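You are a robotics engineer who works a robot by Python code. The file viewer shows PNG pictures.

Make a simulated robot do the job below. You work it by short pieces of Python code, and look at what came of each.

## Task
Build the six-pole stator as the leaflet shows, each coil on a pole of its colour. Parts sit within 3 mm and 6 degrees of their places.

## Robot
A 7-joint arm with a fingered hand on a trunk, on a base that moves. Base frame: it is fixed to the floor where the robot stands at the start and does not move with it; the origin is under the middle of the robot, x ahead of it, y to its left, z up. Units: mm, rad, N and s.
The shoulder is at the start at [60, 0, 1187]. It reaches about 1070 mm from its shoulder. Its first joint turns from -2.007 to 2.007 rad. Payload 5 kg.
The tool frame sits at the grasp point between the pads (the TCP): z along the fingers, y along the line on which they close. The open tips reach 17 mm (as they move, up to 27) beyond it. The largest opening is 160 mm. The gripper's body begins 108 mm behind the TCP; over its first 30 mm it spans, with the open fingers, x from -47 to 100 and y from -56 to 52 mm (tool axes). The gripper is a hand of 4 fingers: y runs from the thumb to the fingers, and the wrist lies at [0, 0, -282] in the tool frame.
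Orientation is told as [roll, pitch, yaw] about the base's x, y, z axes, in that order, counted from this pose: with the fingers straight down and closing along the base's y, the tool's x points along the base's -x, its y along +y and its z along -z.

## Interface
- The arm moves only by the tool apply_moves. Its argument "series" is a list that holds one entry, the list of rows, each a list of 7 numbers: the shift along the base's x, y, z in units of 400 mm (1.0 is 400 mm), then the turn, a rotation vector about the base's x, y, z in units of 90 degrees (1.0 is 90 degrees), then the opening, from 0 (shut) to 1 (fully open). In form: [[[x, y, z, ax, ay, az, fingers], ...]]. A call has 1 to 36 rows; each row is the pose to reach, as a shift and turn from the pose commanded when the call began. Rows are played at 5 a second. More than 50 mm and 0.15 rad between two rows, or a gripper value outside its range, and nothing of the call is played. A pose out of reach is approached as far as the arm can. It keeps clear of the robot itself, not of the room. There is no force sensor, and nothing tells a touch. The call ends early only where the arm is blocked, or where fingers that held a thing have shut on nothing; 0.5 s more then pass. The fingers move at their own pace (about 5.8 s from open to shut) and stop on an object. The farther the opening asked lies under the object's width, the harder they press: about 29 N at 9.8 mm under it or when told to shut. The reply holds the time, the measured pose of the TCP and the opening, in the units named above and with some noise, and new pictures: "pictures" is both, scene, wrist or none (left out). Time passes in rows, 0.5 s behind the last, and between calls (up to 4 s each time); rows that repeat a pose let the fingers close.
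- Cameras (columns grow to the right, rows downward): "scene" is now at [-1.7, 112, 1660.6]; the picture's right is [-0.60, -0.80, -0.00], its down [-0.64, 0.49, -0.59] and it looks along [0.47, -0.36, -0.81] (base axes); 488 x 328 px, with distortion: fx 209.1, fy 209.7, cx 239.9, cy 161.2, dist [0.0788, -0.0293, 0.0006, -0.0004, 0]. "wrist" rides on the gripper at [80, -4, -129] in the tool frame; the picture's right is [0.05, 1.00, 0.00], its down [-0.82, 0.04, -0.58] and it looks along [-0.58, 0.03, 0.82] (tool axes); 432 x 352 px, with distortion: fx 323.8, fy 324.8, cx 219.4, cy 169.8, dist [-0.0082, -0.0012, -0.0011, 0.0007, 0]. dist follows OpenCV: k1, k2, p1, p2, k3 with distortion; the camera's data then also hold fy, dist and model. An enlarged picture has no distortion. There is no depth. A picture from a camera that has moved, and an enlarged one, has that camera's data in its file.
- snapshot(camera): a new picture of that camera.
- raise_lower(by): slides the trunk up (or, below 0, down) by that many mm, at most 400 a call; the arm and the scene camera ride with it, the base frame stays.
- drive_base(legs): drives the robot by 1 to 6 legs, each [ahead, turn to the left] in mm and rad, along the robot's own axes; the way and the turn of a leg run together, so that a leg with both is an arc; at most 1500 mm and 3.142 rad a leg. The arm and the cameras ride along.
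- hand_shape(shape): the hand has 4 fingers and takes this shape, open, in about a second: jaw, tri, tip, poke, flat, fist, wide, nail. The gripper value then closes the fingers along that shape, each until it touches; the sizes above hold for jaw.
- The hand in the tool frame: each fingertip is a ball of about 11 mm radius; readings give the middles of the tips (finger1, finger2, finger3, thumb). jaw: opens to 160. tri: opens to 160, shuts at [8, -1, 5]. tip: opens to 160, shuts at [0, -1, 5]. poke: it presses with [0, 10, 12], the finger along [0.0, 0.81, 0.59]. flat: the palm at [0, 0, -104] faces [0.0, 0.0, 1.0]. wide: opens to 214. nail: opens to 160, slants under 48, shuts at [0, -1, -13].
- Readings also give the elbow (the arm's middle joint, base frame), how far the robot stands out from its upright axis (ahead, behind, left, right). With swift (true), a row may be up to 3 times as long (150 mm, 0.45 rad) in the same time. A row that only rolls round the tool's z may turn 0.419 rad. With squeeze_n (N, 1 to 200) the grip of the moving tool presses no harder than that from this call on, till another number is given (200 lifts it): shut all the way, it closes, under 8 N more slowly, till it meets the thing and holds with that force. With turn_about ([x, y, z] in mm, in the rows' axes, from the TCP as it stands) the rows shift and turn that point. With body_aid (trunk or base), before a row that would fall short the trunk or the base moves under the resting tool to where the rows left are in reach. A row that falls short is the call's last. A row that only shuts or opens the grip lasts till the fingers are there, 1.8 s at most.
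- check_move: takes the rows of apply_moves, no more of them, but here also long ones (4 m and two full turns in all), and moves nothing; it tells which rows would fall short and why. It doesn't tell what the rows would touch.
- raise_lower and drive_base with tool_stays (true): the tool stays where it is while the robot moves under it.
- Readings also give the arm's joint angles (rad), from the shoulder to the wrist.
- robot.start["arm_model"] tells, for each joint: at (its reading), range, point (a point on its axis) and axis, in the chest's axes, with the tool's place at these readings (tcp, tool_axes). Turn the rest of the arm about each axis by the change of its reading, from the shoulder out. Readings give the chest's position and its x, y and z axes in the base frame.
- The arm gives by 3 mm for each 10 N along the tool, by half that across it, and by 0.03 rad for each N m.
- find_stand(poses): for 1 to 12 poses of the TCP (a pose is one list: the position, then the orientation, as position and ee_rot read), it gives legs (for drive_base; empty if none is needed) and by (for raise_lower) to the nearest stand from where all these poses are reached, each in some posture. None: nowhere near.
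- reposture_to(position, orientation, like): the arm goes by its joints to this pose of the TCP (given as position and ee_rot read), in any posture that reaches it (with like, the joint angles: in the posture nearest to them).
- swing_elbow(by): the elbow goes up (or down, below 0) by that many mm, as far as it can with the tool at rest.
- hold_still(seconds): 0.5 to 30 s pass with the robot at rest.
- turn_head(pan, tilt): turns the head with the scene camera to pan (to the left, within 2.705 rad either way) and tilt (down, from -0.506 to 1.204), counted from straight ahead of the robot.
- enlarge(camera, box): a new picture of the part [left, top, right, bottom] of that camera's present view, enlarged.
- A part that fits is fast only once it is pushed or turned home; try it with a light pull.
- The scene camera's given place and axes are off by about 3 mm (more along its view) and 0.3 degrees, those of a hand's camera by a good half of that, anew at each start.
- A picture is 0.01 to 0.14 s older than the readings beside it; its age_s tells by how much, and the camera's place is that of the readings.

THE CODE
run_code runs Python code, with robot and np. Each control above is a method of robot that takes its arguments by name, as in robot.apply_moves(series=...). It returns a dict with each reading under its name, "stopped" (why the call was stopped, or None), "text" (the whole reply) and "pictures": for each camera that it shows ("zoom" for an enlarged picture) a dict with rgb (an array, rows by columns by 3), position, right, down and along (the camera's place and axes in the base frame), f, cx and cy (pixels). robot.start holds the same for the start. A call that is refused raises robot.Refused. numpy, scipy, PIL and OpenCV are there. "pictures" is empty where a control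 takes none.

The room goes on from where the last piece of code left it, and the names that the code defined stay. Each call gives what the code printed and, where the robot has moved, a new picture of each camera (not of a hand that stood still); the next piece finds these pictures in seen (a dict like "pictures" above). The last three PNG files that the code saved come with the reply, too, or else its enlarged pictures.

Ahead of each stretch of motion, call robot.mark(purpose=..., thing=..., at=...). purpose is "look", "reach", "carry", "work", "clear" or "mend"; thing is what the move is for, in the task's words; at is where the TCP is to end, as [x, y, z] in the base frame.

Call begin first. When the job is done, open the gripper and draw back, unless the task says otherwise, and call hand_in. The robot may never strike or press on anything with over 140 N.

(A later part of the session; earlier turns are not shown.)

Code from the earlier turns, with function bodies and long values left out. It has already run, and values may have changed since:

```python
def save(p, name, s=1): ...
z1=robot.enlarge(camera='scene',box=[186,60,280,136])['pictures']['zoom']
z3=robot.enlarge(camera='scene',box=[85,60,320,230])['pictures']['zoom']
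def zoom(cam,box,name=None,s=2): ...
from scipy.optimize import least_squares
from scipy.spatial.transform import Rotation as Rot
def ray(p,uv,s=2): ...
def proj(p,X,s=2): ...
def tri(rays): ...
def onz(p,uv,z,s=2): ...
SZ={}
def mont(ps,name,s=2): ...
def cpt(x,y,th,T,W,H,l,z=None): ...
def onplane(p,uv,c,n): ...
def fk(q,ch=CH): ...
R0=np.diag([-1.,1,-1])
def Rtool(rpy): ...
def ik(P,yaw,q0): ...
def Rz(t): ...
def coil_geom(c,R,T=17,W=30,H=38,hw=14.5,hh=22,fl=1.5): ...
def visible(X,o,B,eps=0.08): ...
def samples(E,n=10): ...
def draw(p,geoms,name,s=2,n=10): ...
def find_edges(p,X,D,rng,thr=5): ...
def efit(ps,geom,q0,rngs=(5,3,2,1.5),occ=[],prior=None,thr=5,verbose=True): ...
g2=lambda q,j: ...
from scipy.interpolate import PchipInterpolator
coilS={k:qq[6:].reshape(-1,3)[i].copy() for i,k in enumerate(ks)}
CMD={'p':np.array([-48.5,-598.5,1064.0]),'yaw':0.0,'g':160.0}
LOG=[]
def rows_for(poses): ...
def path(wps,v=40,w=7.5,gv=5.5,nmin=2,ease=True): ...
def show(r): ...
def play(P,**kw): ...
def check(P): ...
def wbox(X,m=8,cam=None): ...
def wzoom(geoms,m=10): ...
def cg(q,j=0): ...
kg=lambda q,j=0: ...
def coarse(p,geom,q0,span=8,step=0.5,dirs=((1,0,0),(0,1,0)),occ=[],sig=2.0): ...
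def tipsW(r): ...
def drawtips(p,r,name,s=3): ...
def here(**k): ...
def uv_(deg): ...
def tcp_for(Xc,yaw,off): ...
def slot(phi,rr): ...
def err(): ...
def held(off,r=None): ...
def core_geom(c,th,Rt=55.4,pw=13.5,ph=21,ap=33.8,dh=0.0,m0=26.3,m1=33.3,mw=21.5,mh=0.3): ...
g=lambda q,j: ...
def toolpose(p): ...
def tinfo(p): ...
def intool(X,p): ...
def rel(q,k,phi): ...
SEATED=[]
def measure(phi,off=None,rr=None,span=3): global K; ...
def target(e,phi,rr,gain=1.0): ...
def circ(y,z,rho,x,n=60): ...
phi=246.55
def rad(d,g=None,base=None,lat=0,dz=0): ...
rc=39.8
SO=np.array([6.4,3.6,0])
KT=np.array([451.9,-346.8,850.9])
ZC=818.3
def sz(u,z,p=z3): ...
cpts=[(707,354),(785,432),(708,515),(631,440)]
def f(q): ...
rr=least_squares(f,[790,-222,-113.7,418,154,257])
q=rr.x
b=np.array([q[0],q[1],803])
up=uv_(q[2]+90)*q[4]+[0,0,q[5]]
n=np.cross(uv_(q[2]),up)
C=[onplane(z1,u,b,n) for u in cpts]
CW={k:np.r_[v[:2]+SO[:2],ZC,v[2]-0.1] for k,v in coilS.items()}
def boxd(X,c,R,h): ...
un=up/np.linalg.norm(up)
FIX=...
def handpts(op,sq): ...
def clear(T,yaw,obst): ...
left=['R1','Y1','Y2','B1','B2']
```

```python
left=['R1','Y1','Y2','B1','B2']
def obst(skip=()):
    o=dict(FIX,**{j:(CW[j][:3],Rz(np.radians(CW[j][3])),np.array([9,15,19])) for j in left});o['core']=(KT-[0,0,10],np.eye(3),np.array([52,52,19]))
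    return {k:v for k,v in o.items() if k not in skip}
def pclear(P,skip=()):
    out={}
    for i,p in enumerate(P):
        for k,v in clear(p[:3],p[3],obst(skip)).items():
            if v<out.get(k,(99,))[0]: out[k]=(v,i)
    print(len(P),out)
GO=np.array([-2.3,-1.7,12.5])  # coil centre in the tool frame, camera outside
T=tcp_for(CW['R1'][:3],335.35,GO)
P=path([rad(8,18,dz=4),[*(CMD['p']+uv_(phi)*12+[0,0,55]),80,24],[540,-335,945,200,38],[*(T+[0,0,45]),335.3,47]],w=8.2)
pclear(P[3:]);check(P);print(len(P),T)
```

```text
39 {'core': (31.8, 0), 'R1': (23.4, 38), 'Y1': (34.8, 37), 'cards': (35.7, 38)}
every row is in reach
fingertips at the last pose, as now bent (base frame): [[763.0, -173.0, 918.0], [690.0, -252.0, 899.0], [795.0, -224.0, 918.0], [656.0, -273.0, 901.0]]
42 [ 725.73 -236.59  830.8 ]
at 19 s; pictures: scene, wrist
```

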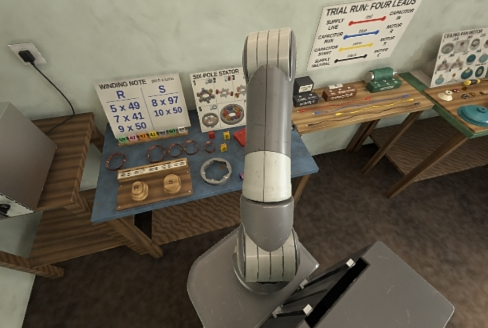

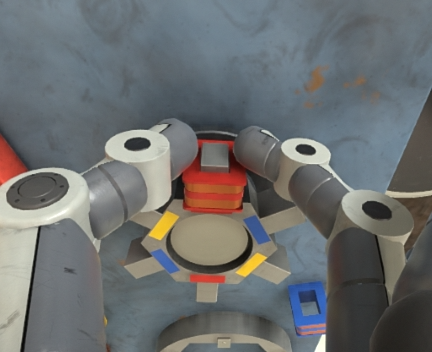

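```python
robot.mark(purpose='clear',thing='red coil',at=list(P[5][:3]))
r=play(P[:6])
robot.mark(purpose='reach',thing='second red coil',at=list(T))
r=play(P[6:])
def findcoil(k,span=8,m=22):
    a=wzoom([cg(CW[k])],m)
    q=efit([a],cg,coarse(a,cg,CW[k],span=span),rngs=(6,4,3,2),thr=3);draw(a,[cg(q)],'a.png');er=tinfo(a)
    print('  ',k,q,'prior',CW[k],'in tool',intool(q,a));return q,intool(q,a),er
q,it,er=findcoil('R1')
```

```text
t 20.5 pos [423.8, -409.4, 916.0] cmd [ 425.41 -408.87  916.25] rot [-0.11  0.17 97.69] yaw 97.71 gap 28.0 stopped None
  tips [[29.8, 123.0, -13.8], [0.5, 24.5, 6.8], [-30.3, 122.8, -12.9], [0.3, -25.9, 4.0]] q [0.723, 0.646, -0.154, 1.799, -0.072, 0.815, 1.843]
t 28.1 pos [727.0, -235.5, 876.2] cmd [ 725.73 -236.59  875.8 ] rot [ -0.23   0.   -24.81] yaw 335.3 gap 45.5 stopped None
  tips [[29.8, 123.0, -13.8], [0.0, 33.2, 6.9], [-30.3, 122.8, -12.9], [-0.3, -35.9, 3.6]] q [0.642, 1.147, 0.609, 1.091, -0.991, 1.271, -1.518]
  n [116] med px 0.11
  tcp [ 728.02 -235.84  875.69] err [ 2.29  0.75 -0.11] rot err [-0.17 -0.   -0.08]
   R1 [ 728.16 -239.74  818.9   155.34] prior [ 727.11 -239.09  818.3   155.35] in tool [-1.76 -3.3  56.81]
at 28 s; pictures: scene, wrist, a.png
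```

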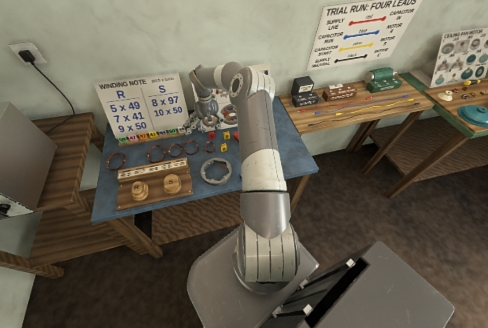

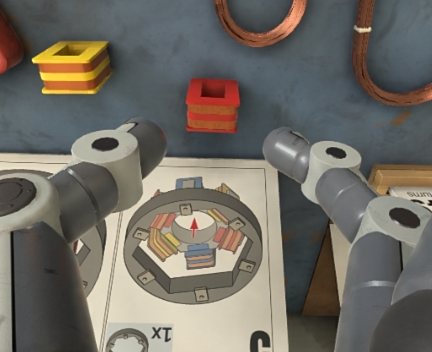

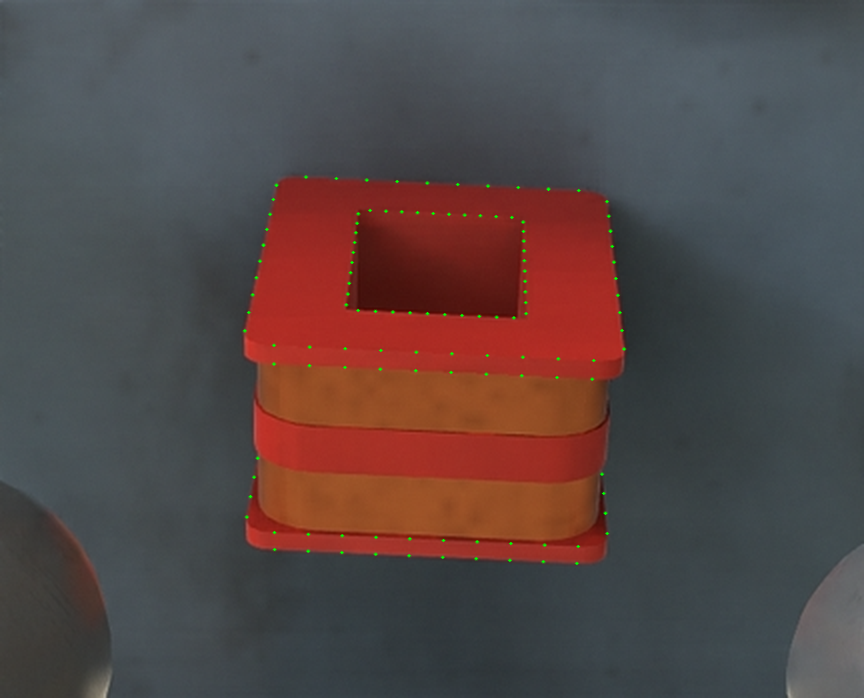

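```python
qR=q;itR=it
qy,_,_=findcoil('Y1',m=14);TY=zoom('wrist',[0,0,130,106],'b.png')
def descend(it,q,GO,g=41):
    d=Rtool([0,0,np.radians(CMD['yaw'])])@(it-GO);T=CMD['p']+d;yaw=CMD['yaw']+((q[3]-CMD['yaw']+90)%180-90)
    return play(path([[T[0],T[1],(T[2]+CMD['p'][2])/2,yaw,(g+CMD['g'])/2],[*T,yaw,g]],v=16))
def ingrip(GO,span=4):
    w=robot.snapshot(camera='wrist')['pictures']['wrist'];t,Rr=toolpose(w);q0=np.r_[t+Rr@GO,CMD['yaw'],0,0]
    a=wzoom([cg(q0)],40);q=efit([a],cg,coarse(a,cg,q0,span=span),rngs=(6,4,3,2),thr=3);draw(a,[cg(q)],'a.png');tinfo(a)
    print('  coil',q,'in tool',intool(q,a));return intool(q,a)
r=descend(itR,qR,GO);off=ingrip(GO)
```

```text
n [141] med px 0.09
  tcp [ 728.02 -235.84  875.69] err [ 2.29  0.75 -0.11] rot err [-0.17 -0.   -0.08]
   Y1 [ 677.3  -303.64  818.73  157.75] prior [ 676.6  -303.13  818.3   158.04] in tool [ 17.63 -82.65  57.21]
t 29.5 pos [725.5, -237.8, 833.1] cmd [ 724.57 -237.82  831.49] rot [ -0.23   0.   -24.92] yaw 335.34 gap 40.2 stopped None
  tips [[30.6, 122.1, -12.3], [-0.4, 30.9, 6.2], [-30.0, 124.9, -16.0], [-0.1, -34.2, 4.4]] q [0.634, 1.213, 0.588, 1.077, -0.99, 1.204, -1.489]
  n [110] med px 0.09
  tcp [ 725.6  -239.39  831.43] err [ 1.03 -1.57 -0.06] rot err [-0.18  0.04 -0.17]
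  coil [ 727.28 -241.46  819.03  335.4     0.09   -0.05] in tool [-2.4  -1.13 12.41]
at 29 s; pictures: scene, wrist, b.png, a.png
```

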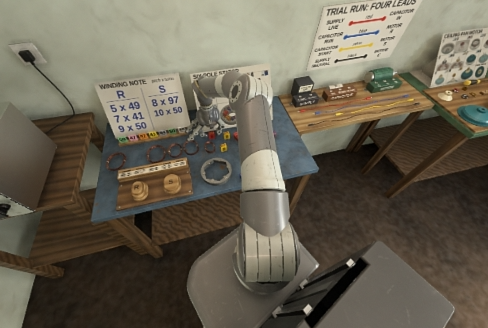

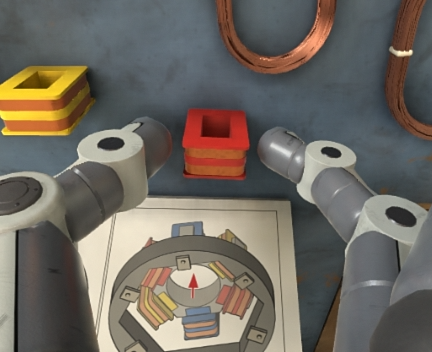

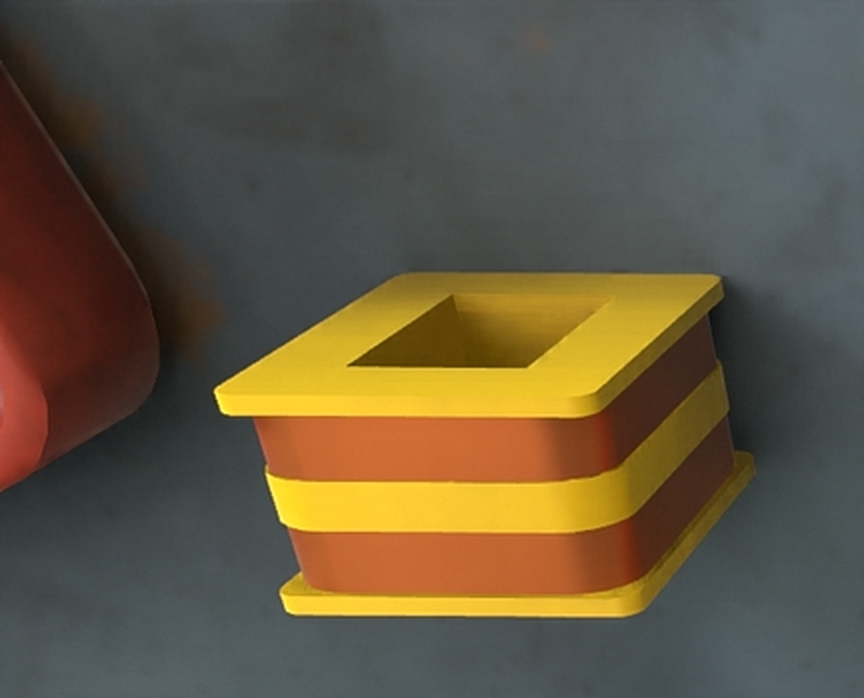

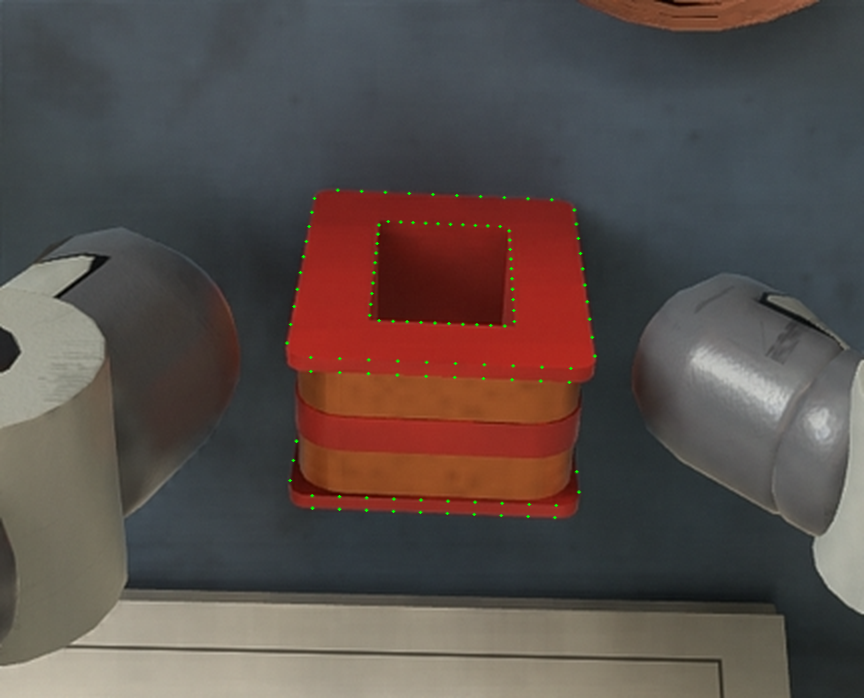

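```python
r=play([here(g=18)],squeeze_n=12);off=ingrip(GO)
left.remove('R1');phi=66.3;K=np.r_[KT,6.3]
T=tcp_for(slot(phi,72.5),246.3,off)-[0.8,0,-0.5]
P=path([here(z=872,x=CMD['p'][0]-12,yaw=331),[590,-250,895,285,18],[*(T+uv_(phi)*6+[4,0,12]),250,18],[*T,246.3,18]],v=32,w=7)
pclear(P[2:]);check(P)
```

```text
t 30.8 pos [725.6, -237.8, 833.1] cmd [ 724.57 -237.82  831.49] rot [ -0.23  -0.11 -24.92] yaw 335.34 gap 25.8 stopped None
  tips [[29.8, 107.9, -1.9], [-0.4, 22.7, 5.2], [-30.6, 111.2, -4.9], [0.5, -24.5, 4.5]] q [0.634, 1.213, 0.588, 1.079, -0.99, 1.203, -1.489]
  n [109] med px 0.12
  tcp [ 725.65 -239.31  831.47] err [ 1.08 -1.49 -0.03] rot err [-0.18  0.02 -0.17]
  coil [ 727.22 -241.28  819.62  335.21    0.89   -1.15] in tool [-2.25 -1.09 11.85]
14 {'Y1': (29.7, 0), 'Y2': (22.8, 11), 'core': (-4.6, 13), 'tray': (20.2, 13), 'B2': (38.9, 13)}
every row is in reach
fingertips at the last pose, as now bent (base frame): [[593.0, -294.0, 855.0], [503.0, -288.0, 847.0], [572.0, -351.0, 858.0], [459.0, -268.0, 849.0]]
at 31 s; pictures: scene, wrist, a.png
```

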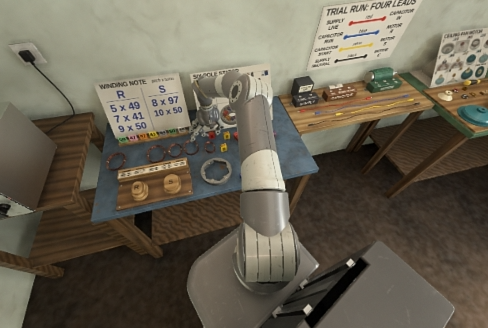

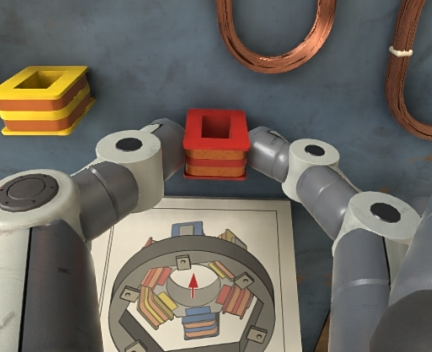

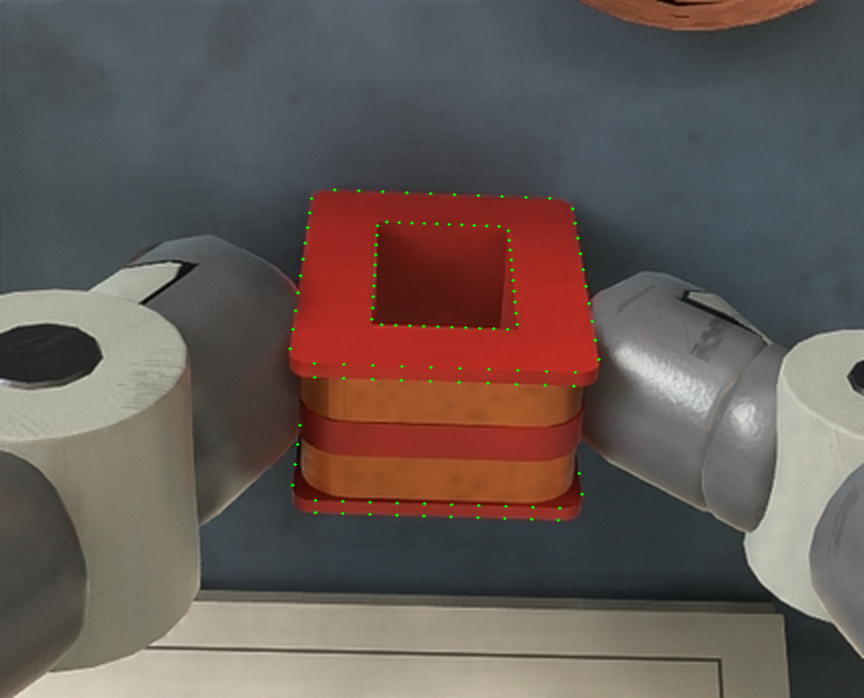

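```python
CMD.update(pitch=0.0,roll=0.0)
def Rypr(y,p,r_): return Rot.from_euler('ZYX',[y,p,r_],degrees=True)
def full(x): x=list(x);return x+[CMD['pitch'],CMD['roll']] if len(x)==5 else x
def rows_for(poses):
    Rc=Rypr(CMD['yaw'],CMD['pitch'],CMD['roll']);out=[]
    for p in poses:
        p=full(p);v=(Rypr(p[3],p[5],p[6])*Rc.inv()).as_rotvec()
        if abs(p[3]-CMD['yaw'])>90 and v[2]*(p[3]-CMD['yaw'])<0: n=np.linalg.norm(v);v=v/n*(n-2*np.pi)
        out.append([*((np.array(p[:3])-CMD['p'])/400),*(v/(np.pi/2)),float(np.clip(p[4]/GMAX,0,1))])
    return out
GMAX=160
def path(wps,v=40,w=7.5,gv=5.5,nmin=2,ease=True):
    W=np.array([full([*CMD['p'],CMD['yaw'],CMD['g']])]+[full(x) for x in wps],float)
    d=np.diff(W,axis=0);L=np.maximum.reduce([np.linalg.norm(d[:,:3],axis=1)/v,abs(d[:,3])/w,abs(d[:,4])/gv,np.full(len(d),0.3)])
    s=np.r_[0,np.cumsum(L)];f=PchipInterpolator(s,W)
    n=max(nmin,int(np.ceil(s[-1]))+(2 if ease else 0))
    while True:
        sp=np.ones(n)
        if ease and n>4: sp[0]=sp[-1]=0.33;sp[1]=sp[-2]=0.67
        P=f(np.cumsum(sp)/sp.sum()*s[-1]);dd=np.diff(np.vstack([W[0],P]),axis=0)
        if np.linalg.norm(dd[:,:3],axis=1).max()<49 and abs(dd[:,3]).max()<8.4: return P
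        n+=1
def play(P,**kw):
    P=np.array([full(p) for p in P],float)
    for i in range(0,len(P),36):
        c=P[i:i+36]
        r=robot.apply_moves(series=[[[float(x) for x in row] for row in rows_for(c)]],**kw)
        CMD.update(p=c[-1,:3].copy(),yaw=c[-1,3],g=c[-1,4],pitch=c[-1,5],roll=c[-1,6]);LOG.append((dict(CMD),r))
        if r['stopped']: print(r['text']);show(r);raise RuntimeError('stopped')
    show(r);return r
def target(e,phi,rr,gain=1.0,ga=1.0):
    d=uv_(phi)*(rr-e[0])-gain*(uv_(phi+90)*e[1]+np.array([0,0,e[2]]))
    a0=np.array([CMD['yaw'],CMD['pitch'],CMD['roll']]);a1=a0-ga*e[3:6]
    d+=(Rypr(*a0).as_matrix()-Rypr(*a1).as_matrix())@R0@off
    return [*(CMD['p']+d),a1[0],CMD['g'],a1[1],a1[2]]
robot.mark(purpose='carry',thing='second red coil',at=list(tcp_for(slot(phi,43),246.3,off)))
P=path([here(z=880,x=CMD['p'][0]-15,yaw=330),[590,-250,900,285,18,-0.5,0.6],[*(T+uv_(phi)*6+[4,0,12]),250,18,-0.9,1.1],[*T,246.3,18,-0.9,1.1]],v=28,w=6.5)
r=play(P)
e,off=measure(phi,off)
```

```text
t 34.7 pos [482.4, -278.9, 854.2] cmd [ 482.15 -278.79  852.75] rot [   0.97   -0.8  -113.79] yaw 246.3 gap 25.8 stopped None
  tips [[29.5, 95.3, 4.4], [-0.4, 22.7, 5.2], [-30.4, 94.6, 5.4], [0.5, -24.5, 4.5]] q [0.876, 0.723, 0.36, 1.95, -0.656, 0.621, 0.084]
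  n [115] med px 0.15
  n [558] med px 0.18
  tcp [ 481.63 -277.59  853.84] err [-0.51  1.2   1.09] rot err [ 0.93 -0.68 -0.02]
  coil [ 479.86 -279.52  841.93  246.39    0.14   -0.02] in tool [-2.34 -1.03 11.92] 
  core [ 447.97 -345.95  851.36    6.29] 
  REL r,lat,z,yaw,pitch,roll [73.65 -2.49  1.05  0.11  0.14 -0.02]
at 35 s; pictures: scene, wrist, a.png, b.png
```

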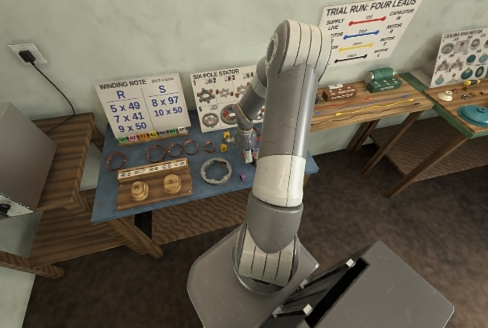

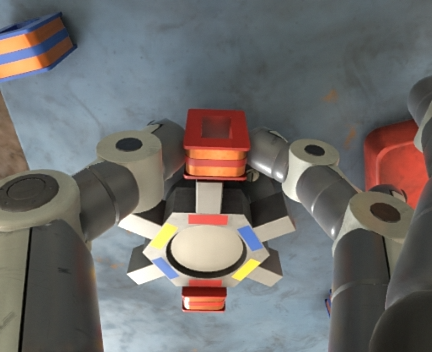

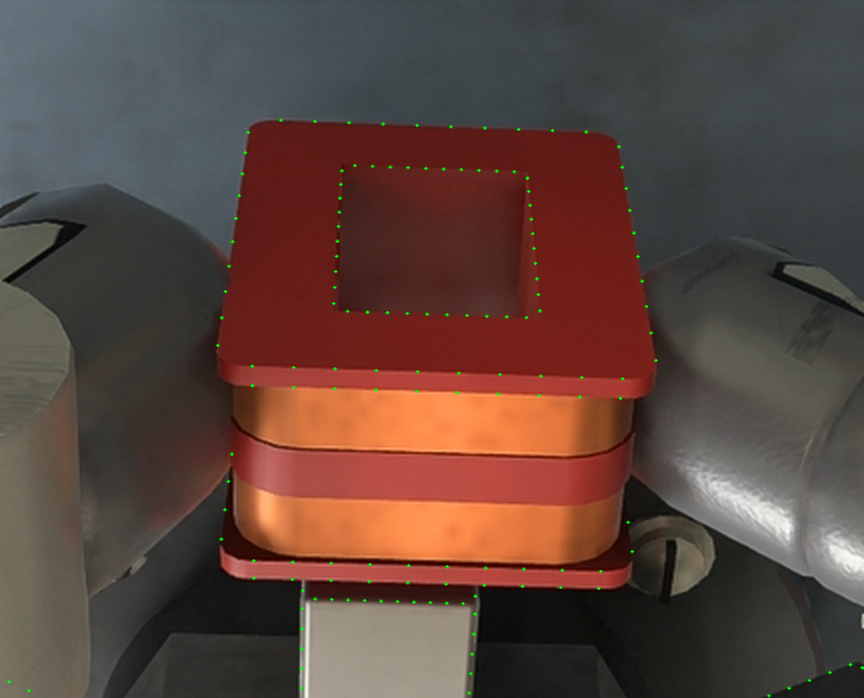

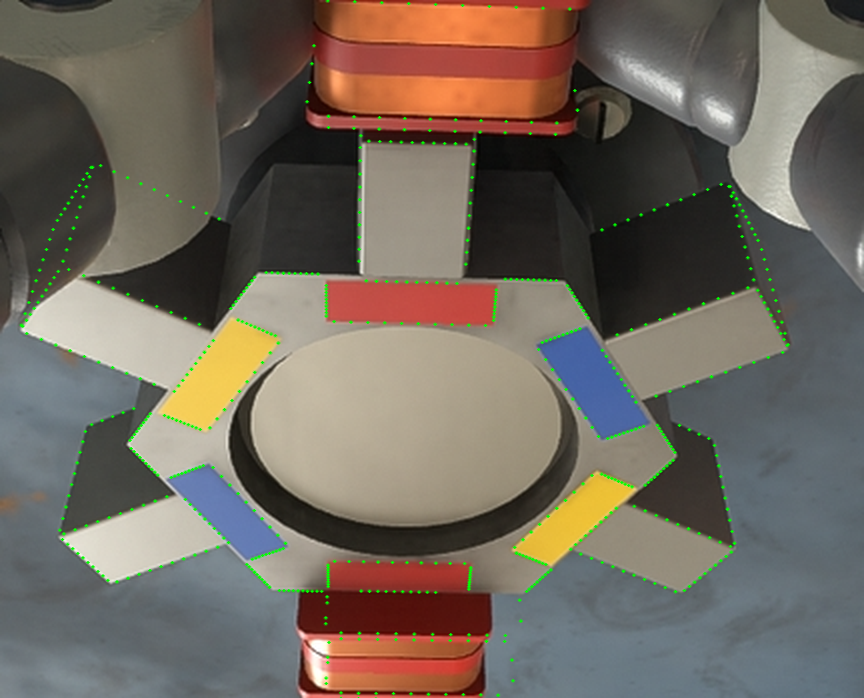

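```python
T1=target(e,phi,70);T2=target(e,phi,65.8)
r=play([T1,T2])
e,off=measure(phi,off)
```

```text
t 35.4 pos [476.9, -284.9, 851.7] cmd [ 476.73 -284.95  851.69] rot [   0.86   -0.8  -113.79] yaw 246.19 gap 25.8 stopped None
  tips [[29.5, 95.3, 4.4], [-0.4, 22.7, 5.2], [-30.4, 94.6, 5.4], [0.5, -24.5, 4.5]] q [0.89, 0.724, 0.358, 1.953, -0.656, 0.616, 0.072]
  n [116] med px 0.12
  n [528] med px 0.16
  tcp [ 476.8  -284.43  852.43] err [0.08 0.52 0.74] rot err [ 0.9  -0.74  0.17]
  coil [ 475.02 -286.41  840.47  246.45    0.08   -0.07] in tool [-2.37 -1.02 11.98] 
  core [ 448.55 -346.84  851.81    6.4 ] 
  REL r,lat,z,yaw,pitch,roll [65.98 -0.07 -0.87  0.05  0.08 -0.07]
at 35 s; pictures: scene, wrist, a.png, b.png
```

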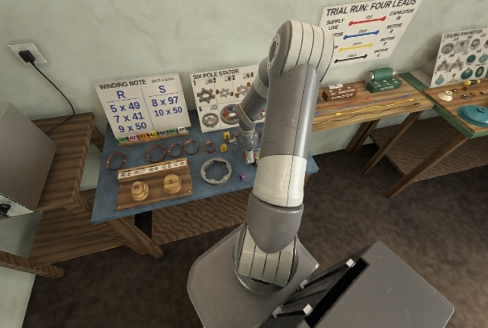

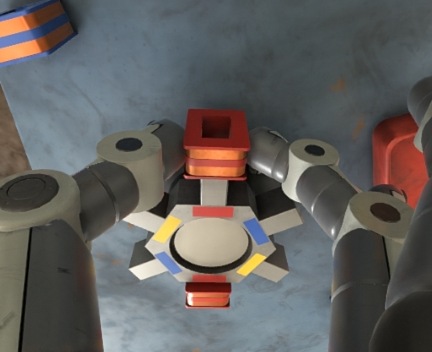

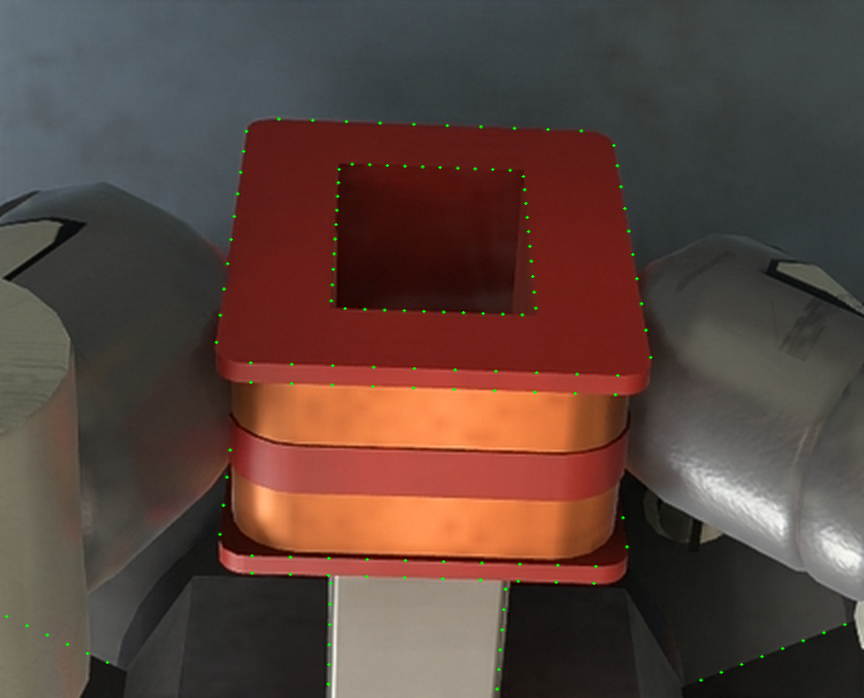

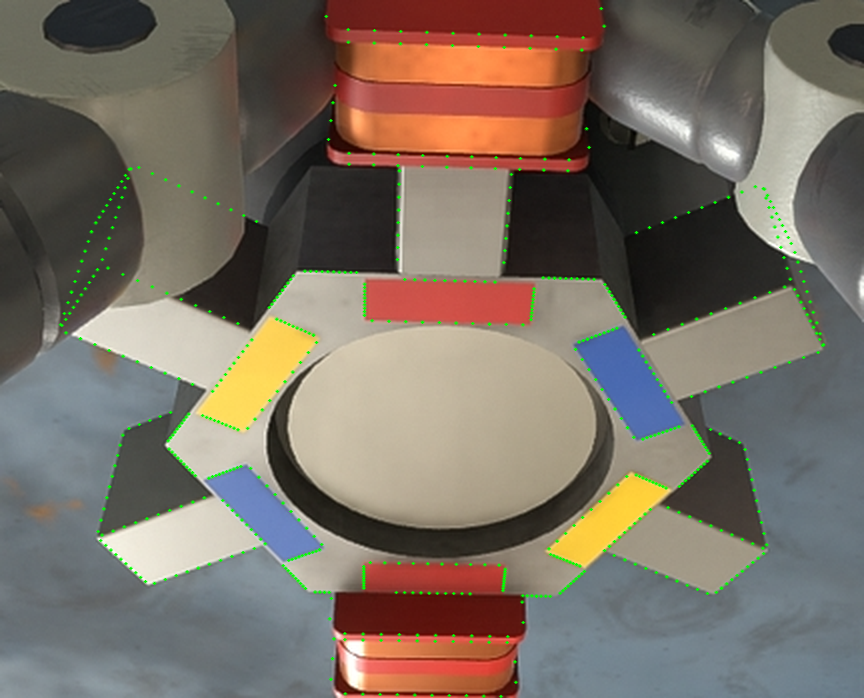

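```python
r=play([target(e,phi,x,gain=0.8,ga=0) for x in (65.0,63.5,61,58)])
e,off=measure(phi,off)
```

```text
t 36.5 pos [474.2, -291.2, 853.4] cmd [ 473.47 -292.23  852.38] rot [   1.03   -0.74 -113.67] yaw 246.19 gap 25.2 stopped None
  tips [[29.5, 95.3, 4.4], [-0.4, 22.7, 5.2], [-30.4, 94.6, 5.4], [0.5, -24.5, 4.5]] q [0.906, 0.724, 0.358, 1.951, -0.654, 0.62, 0.052]
  n [116] med px 0.12
  n [506] med px 0.12
  tcp [ 472.77 -291.17  853.21] err [-0.7   1.06  0.83] rot err [ 0.99 -0.73  0.15]
  coil [ 471.05 -293.14  841.29  246.5     0.06    0.01] in tool [-2.35 -0.99 11.94] 
  core [ 447.74 -347.09  851.4     6.29] 
  REL r,lat,z,yaw,pitch,roll [58.77  0.35  0.36  0.2   0.06  0.01]
at 37 s; pictures: scene, wrist, a.png, b.png
```

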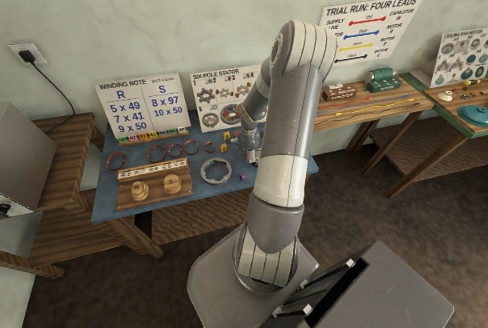

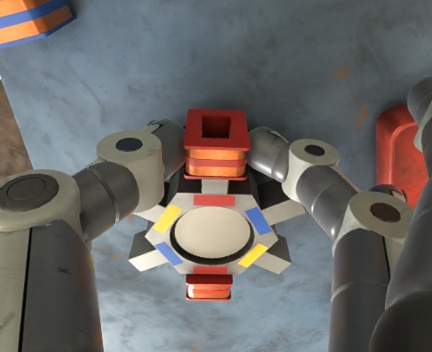

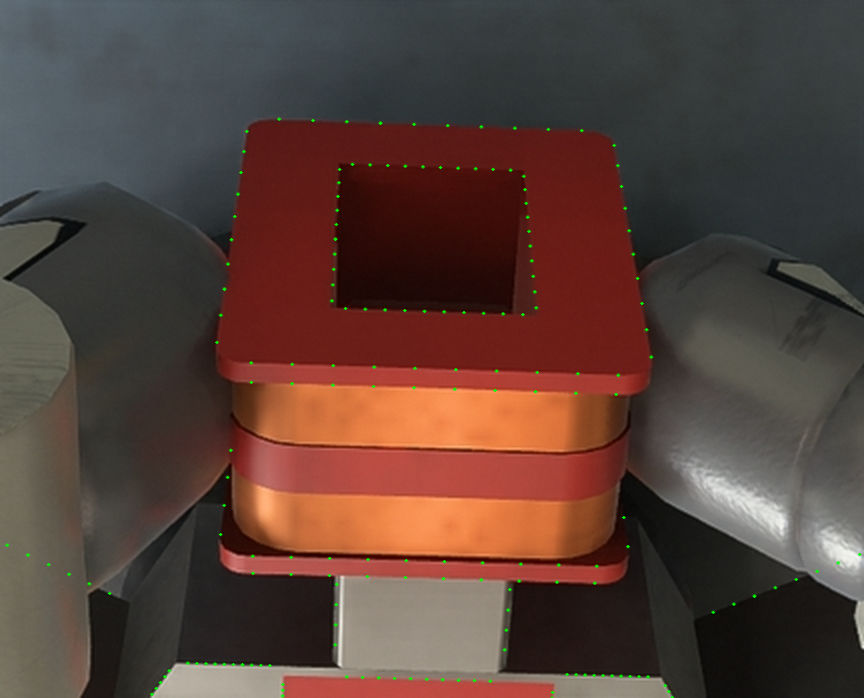

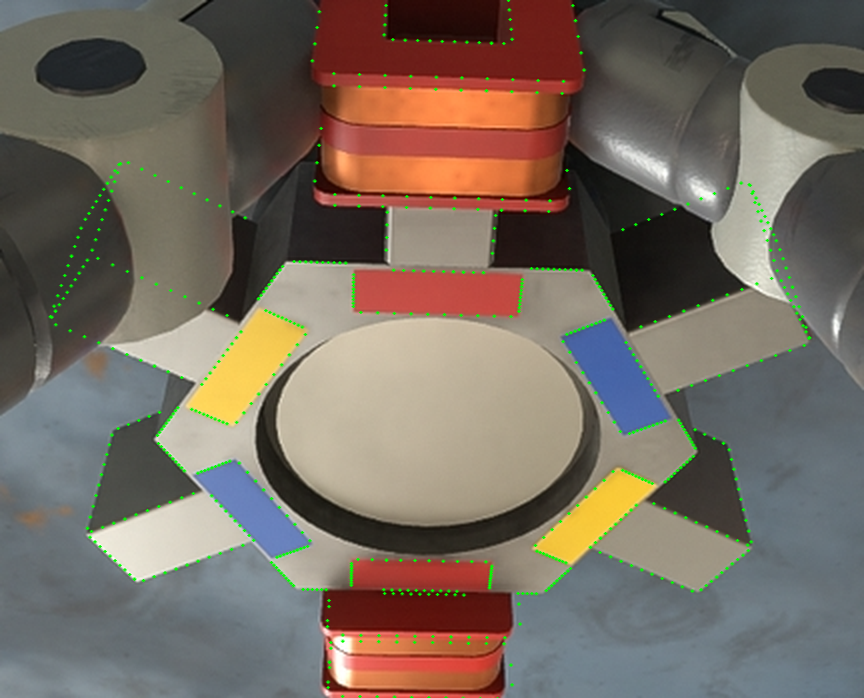

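```python
T=target(e,phi,41.3,gain=0.7,ga=0)
robot.mark(purpose='work',thing='second red coil',at=T[:3])
r=play(path([T],v=4.5))
e,off=measure(phi,off)
```

```text
t 38.0 pos [467.5, -307.3, 852.3] cmd [ 466.67 -308.32  852.13] rot [   0.92   -0.74 -113.73] yaw 246.19 gap 25.2 stopped None
  tips [[29.5, 95.3, 4.4], [-0.4, 22.7, 5.2], [-30.4, 94.6, 5.4], [0.5, -24.5, 4.5]] q [0.937, 0.733, 0.358, 1.936, -0.653, 0.627, 0.012]
  n [105] med px 0.22
  n [448] med px 0.15
  tcp [ 466.7  -307.92  852.64] err [0.03 0.4  0.51] rot err [ 1.01 -0.74  0.15]
  coil [ 465.06 -309.69  840.77  246.34    0.21    0.19] in tool [-2.12 -1.01 11.88] 
  core [ 447.72 -348.81  851.64    6.32] 
  REL r,lat,z,yaw,pitch,roll [42.8  -0.17 -0.39  0.02  0.21  0.19]
at 38 s; pictures: scene, wrist, a.png, b.png
```

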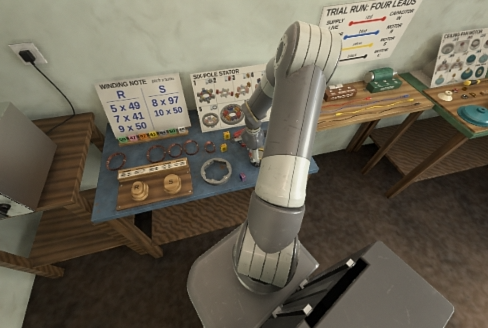

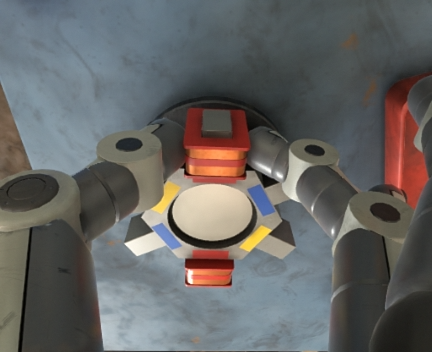

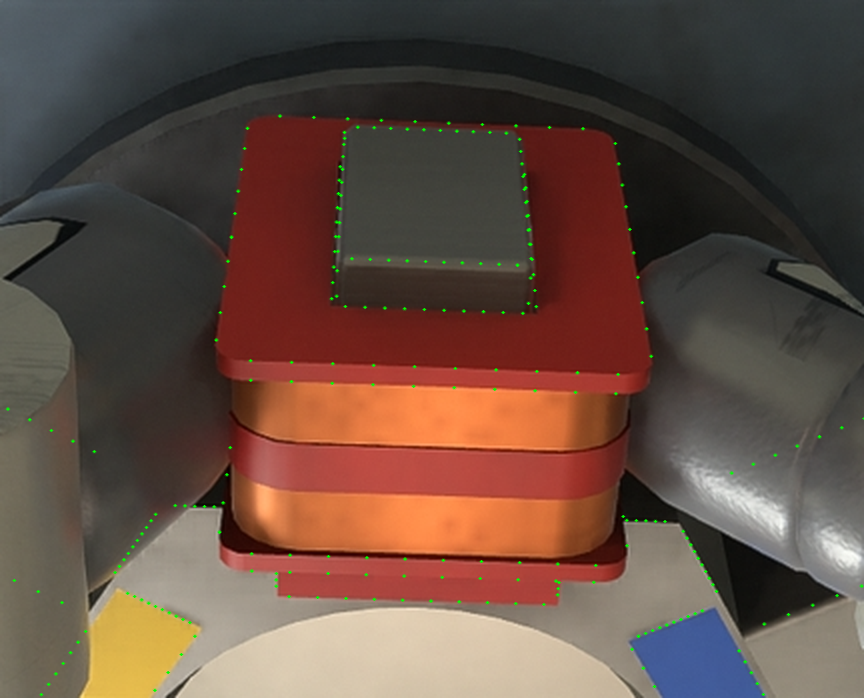

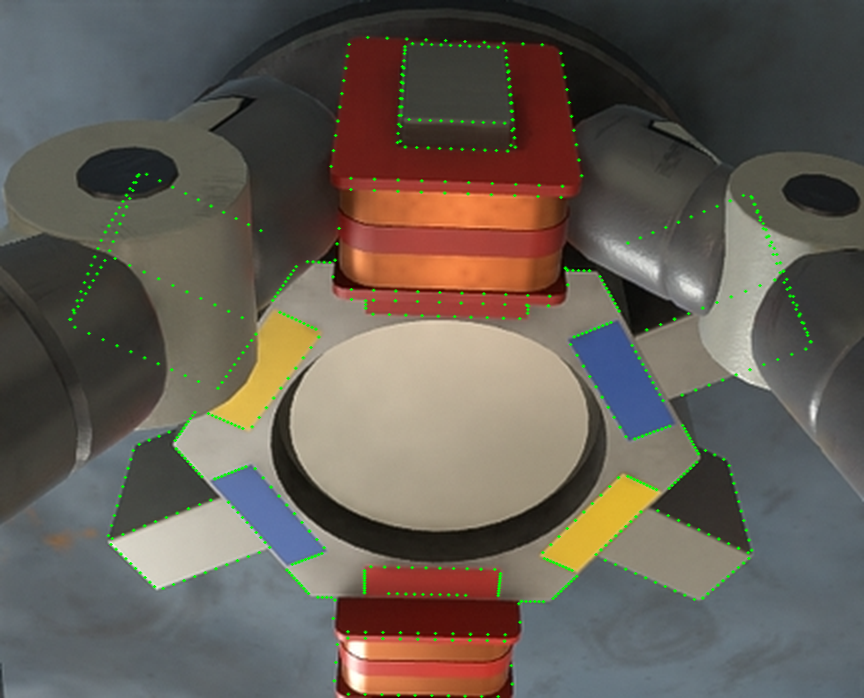

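```python
r=play([rad(-1.5),rad(-2.0),rad(0.5),rad(2.9)])
e,off=measure(phi,off)
```

```text
t 39.1 pos [468.6, -306.3, 852.9] cmd [ 467.84 -305.67  852.13] rot [   0.97   -0.74 -113.73] yaw 246.19 gap 25.2 stopped None
  tips [[29.5, 95.3, 4.4], [-0.4, 22.7, 5.2], [-30.4, 94.6, 5.4], [0.5, -24.5, 4.5]] q [0.942, 0.733, 0.368, 1.939, -0.67, 0.628, 0.031]
  n [105] med px 0.12
  n [480] med px 0.17
  tcp [ 466.48 -304.51  850.79] err [-1.36  1.16 -1.35] rot err [ 0.89 -0.85  0.09]
  coil [ 464.7  -306.48  838.85  246.43    0.09   -0.08] in tool [-2.34 -1.02 11.95] 
  core [ 447.17 -347.15  849.89    6.38] 
  REL r,lat,z,yaw,pitch,roll [44.28  0.24 -0.56  0.05  0.09 -0.08]
at 39 s; pictures: scene, wrist, a.png, b.png
```

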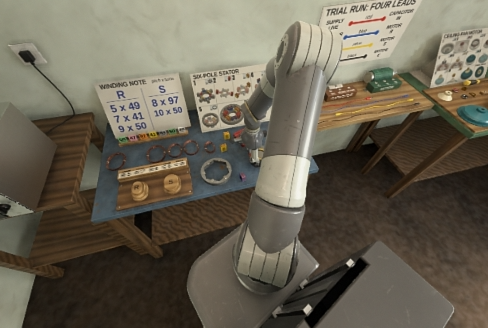

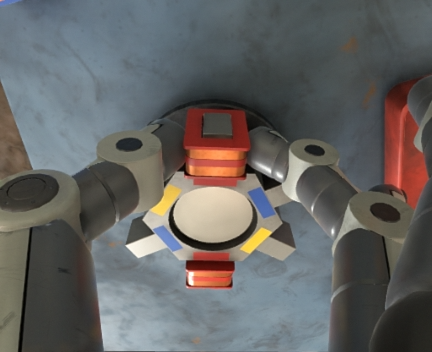

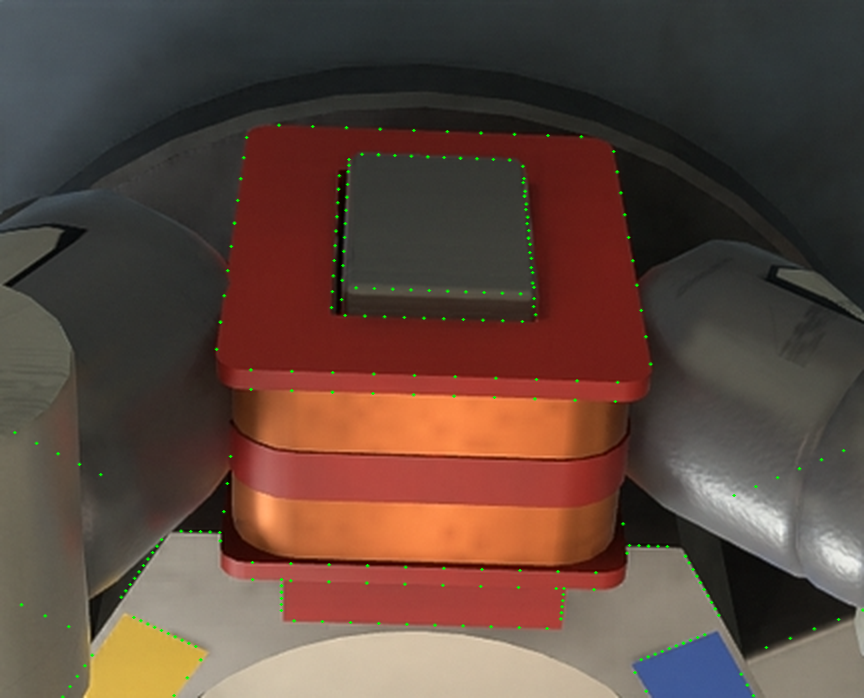

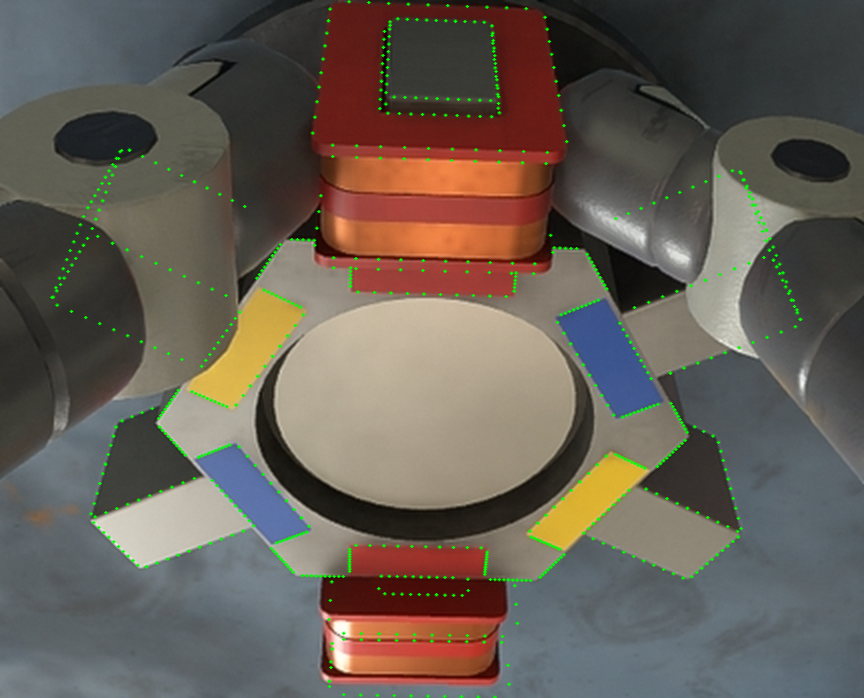

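```python
r=play([rad(-2.7,dz=0.2)])
robot.mark(purpose='clear',thing='second red coil',at=list(CMD['p']+[0,0,45]))
r=play([here(g=37)])
SEATED.append(66.3)
e,off2=measure(phi,rr=43)
# tray corner next to the first yellow coil
qy0=qy.copy();Ry=Rtool([0,0,np.radians(337.75)])
for u in [(158,355),(140,280),(130,410)]: print('foot',(onz(TY,u,799.8)-qy[:3])@Ry)
for z in (815,818,821):
    print(z,[(onz(TY,u,z)-qy[:3])@Ry for u in[(47,420),(25,360),(30,470)]])
for z in (815,818,821):print('scene rim',z,[(onz(SZ['Y1'],u,z+1)-np.r_[coilS['Y1'][:2],819.4])@Ry for u in[(724,262),(738,232)]])
```

```text
t 39.5 pos [467.1, -307.2, 853.2] cmd [ 466.75 -308.14  852.33] rot [   0.92   -0.8  -113.56] yaw 246.19 gap 25.1 stopped None
  tips [[29.5, 95.3, 4.4], [-0.4, 22.7, 5.2], [-30.4, 94.6, 5.4], [0.5, -24.5, 4.5]] q [0.948, 0.735, 0.37, 1.936, -0.668, 0.63, 0.023]
t 41.0 pos [466.2, -307.6, 851.9] cmd [ 466.75 -308.14  852.33] rot [   1.03   -0.8  -113.56] yaw 246.19 gap 35.8 stopped None
  tips [[29.8, 121.7, -12.8], [-0.2, 29.1, 6.2], [-30.1, 122.8, -13.7], [0.6, -30.8, 4.2]] q [0.948, 0.735, 0.368, 1.936, -0.668, 0.628, 0.023]
  n [106] med px 0.16
  n [470] med px 0.13
  tcp [ 465.72 -309.7   853.09] err [-1.03 -1.56  0.75] rot err [ 1.02 -0.77  0.16]
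  coil [ 464.72 -310.04  841.45   66.25   -0.17   -0.03] in tool [-0.55 -0.99 11.63] 
  core [ 447.81 -349.34  852.28    6.32] 
  REL r,lat,z,yaw,pitch,roll [42.79  0.29 -0.35 -0.08 -0.17 -0.03]
foot [  1.23 -40.2   18.93]
foot [  8.04 -39.53  18.93]
foot [ -3.97 -44.68  18.93]
815 [array([ -0.22, -43.  ,   3.73]), array([  5.02, -42.97,   3.73]), array([ -4.75, -46.23,   3.73])]
818 [array([  0.72, -41.02,   0.73]), array([  5.88, -40.99,   0.73]), array([ -3.73, -44.2 ,   0.73])]
821 [array([  1.67, -39.04,  -2.27]), array([  6.74, -39.01,  -2.27]), array([ -2.72, -42.17,  -2.27])]
scene rim 815 [array([ -4.35, -38.75,   3.4 ]), array([-10.51, -42.72,   3.4 ])]
scene rim 818 [array([ -1.56, -38.14,   0.4 ]), array([ -7.7, -42.1,   0.4])]
scene rim 821 [array([  1.22, -37.53,  -2.6 ]), array([ -4.89, -41.48,  -2.6 ])]
at 41 s; pictures: scene, wrist, a.png, b.png
```

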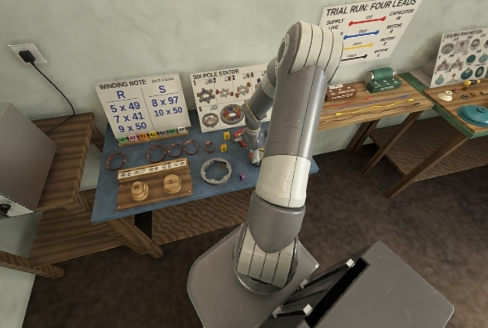

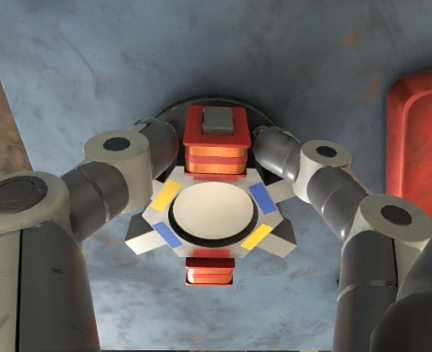

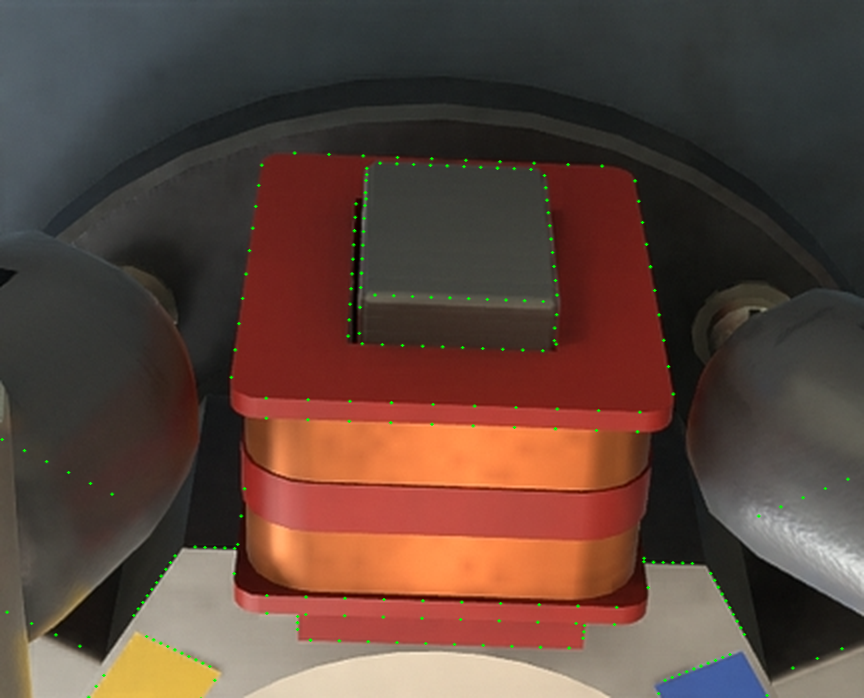

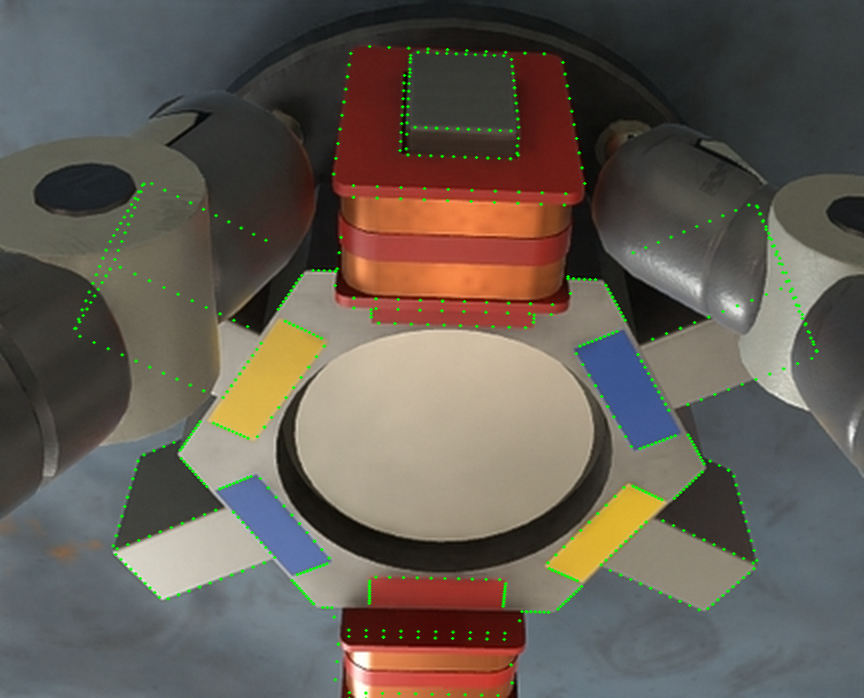

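```python
CW['Y1']=qy0.copy()
GO=np.array([2.3,-2.0,17.0])
T=tcp_for(CW['Y1'][:3],337.8,GO)-[1.5,-0.3,0]
P=path([[*(CMD['p']+uv_(phi)*3+[0,0,32]),246.5,37,-0.7,0.9],[560,-305,905,290,39,0,0],[*(T+[0,0,38]),337.8,41,0,0]],v=25,w=7.5)
pclear(P[3:]);check(P)
robot.mark(purpose='reach',thing='yellow coil',at=list(T))
r=play(P)
q,it,er=findcoil('Y1')
for gz in (12,15,17):
  for rr in (43,45,47,49):
    o=[]
    for op in (0,4,6):
        X,rd=handpts(op,0);X=(X-[-2.3,-1.5,gz])*[1,1,-1]+[rr,0,0]
        o.append([(boxd(X,uv_(s)*42.8-[0,0,.5],Rz(np.radians(s)),np.array([9,15,19]))-rd).min() for s in(60,-60)])
    print(gz,rr,np.ravel(o))
```

```text
15 {'core': (16.3, 0), 'Y1': (20.9, 14), 'tray': (38.7, 14)}
every row is in reach
fingertips at the last pose, as now bent (base frame): [[697.0, -178.0, 887.0], [690.0, -275.0, 867.0], [753.0, -199.0, 888.0], [667.0, -331.0, 870.0]]
t 45.2 pos [679.8, -303.1, 875.2] cmd [ 678.69 -302.36  873.73] rot [ -0.17   0.06 -22.35] yaw 337.8 gap 39.1 stopped None
  tips [[29.8, 125.1, -14.4], [0.6, 31.7, 6.8], [-29.6, 118.9, -9.8], [0.0, -33.3, 3.7]] q [0.801, 1.117, 0.648, 1.194, -1.021, 1.225, -1.611]
  n [118] med px 0.15
  tcp [ 680.05 -302.91  873.77] err [ 1.37 -0.55  0.04] rot err [-0.2   0.08 -0.21]
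   Y1 [ 676.85 -304.76  818.66  157.89] prior [ 677.3  -303.64  818.73  157.75] in tool [ 2.17 -2.75 55.12]
12 43 [-3.96 -2.73 -4.09 -4.65 -4.09 -5.28]
12 45 [-1.99 -1.03 -2.09 -2.85 -2.09 -3.35]
12 47 [-0.01  0.67 -0.09 -0.98 -0.09 -1.4 ]
12 49 [1.98 2.37 1.91 0.92 1.91 0.57]
15 43 [-3.23 -2.01 -4.05 -3.9  -4.09 -4.86]
15 45 [-1.42 -0.34 -2.06 -2.24 -2.09 -3.02]
15 47 [ 0.46  1.35 -0.07 -0.47 -0.09 -1.12]
15 49 [2.37 3.04 1.93 1.36 1.91 0.8 ]
17 43 [-2.41 -1.54 -3.75 -3.45 -4.01 -4.38]
17 45 [-0.74  0.14 -1.83 -1.8  -2.03 -2.63]
17 47 [ 1.03  1.83  0.12 -0.1  -0.04 -0.8 ]
17 49 [2.86 3.53 2.09 1.69 1.95 1.08]
at 45 s; pictures: scene, wrist, a.png
```

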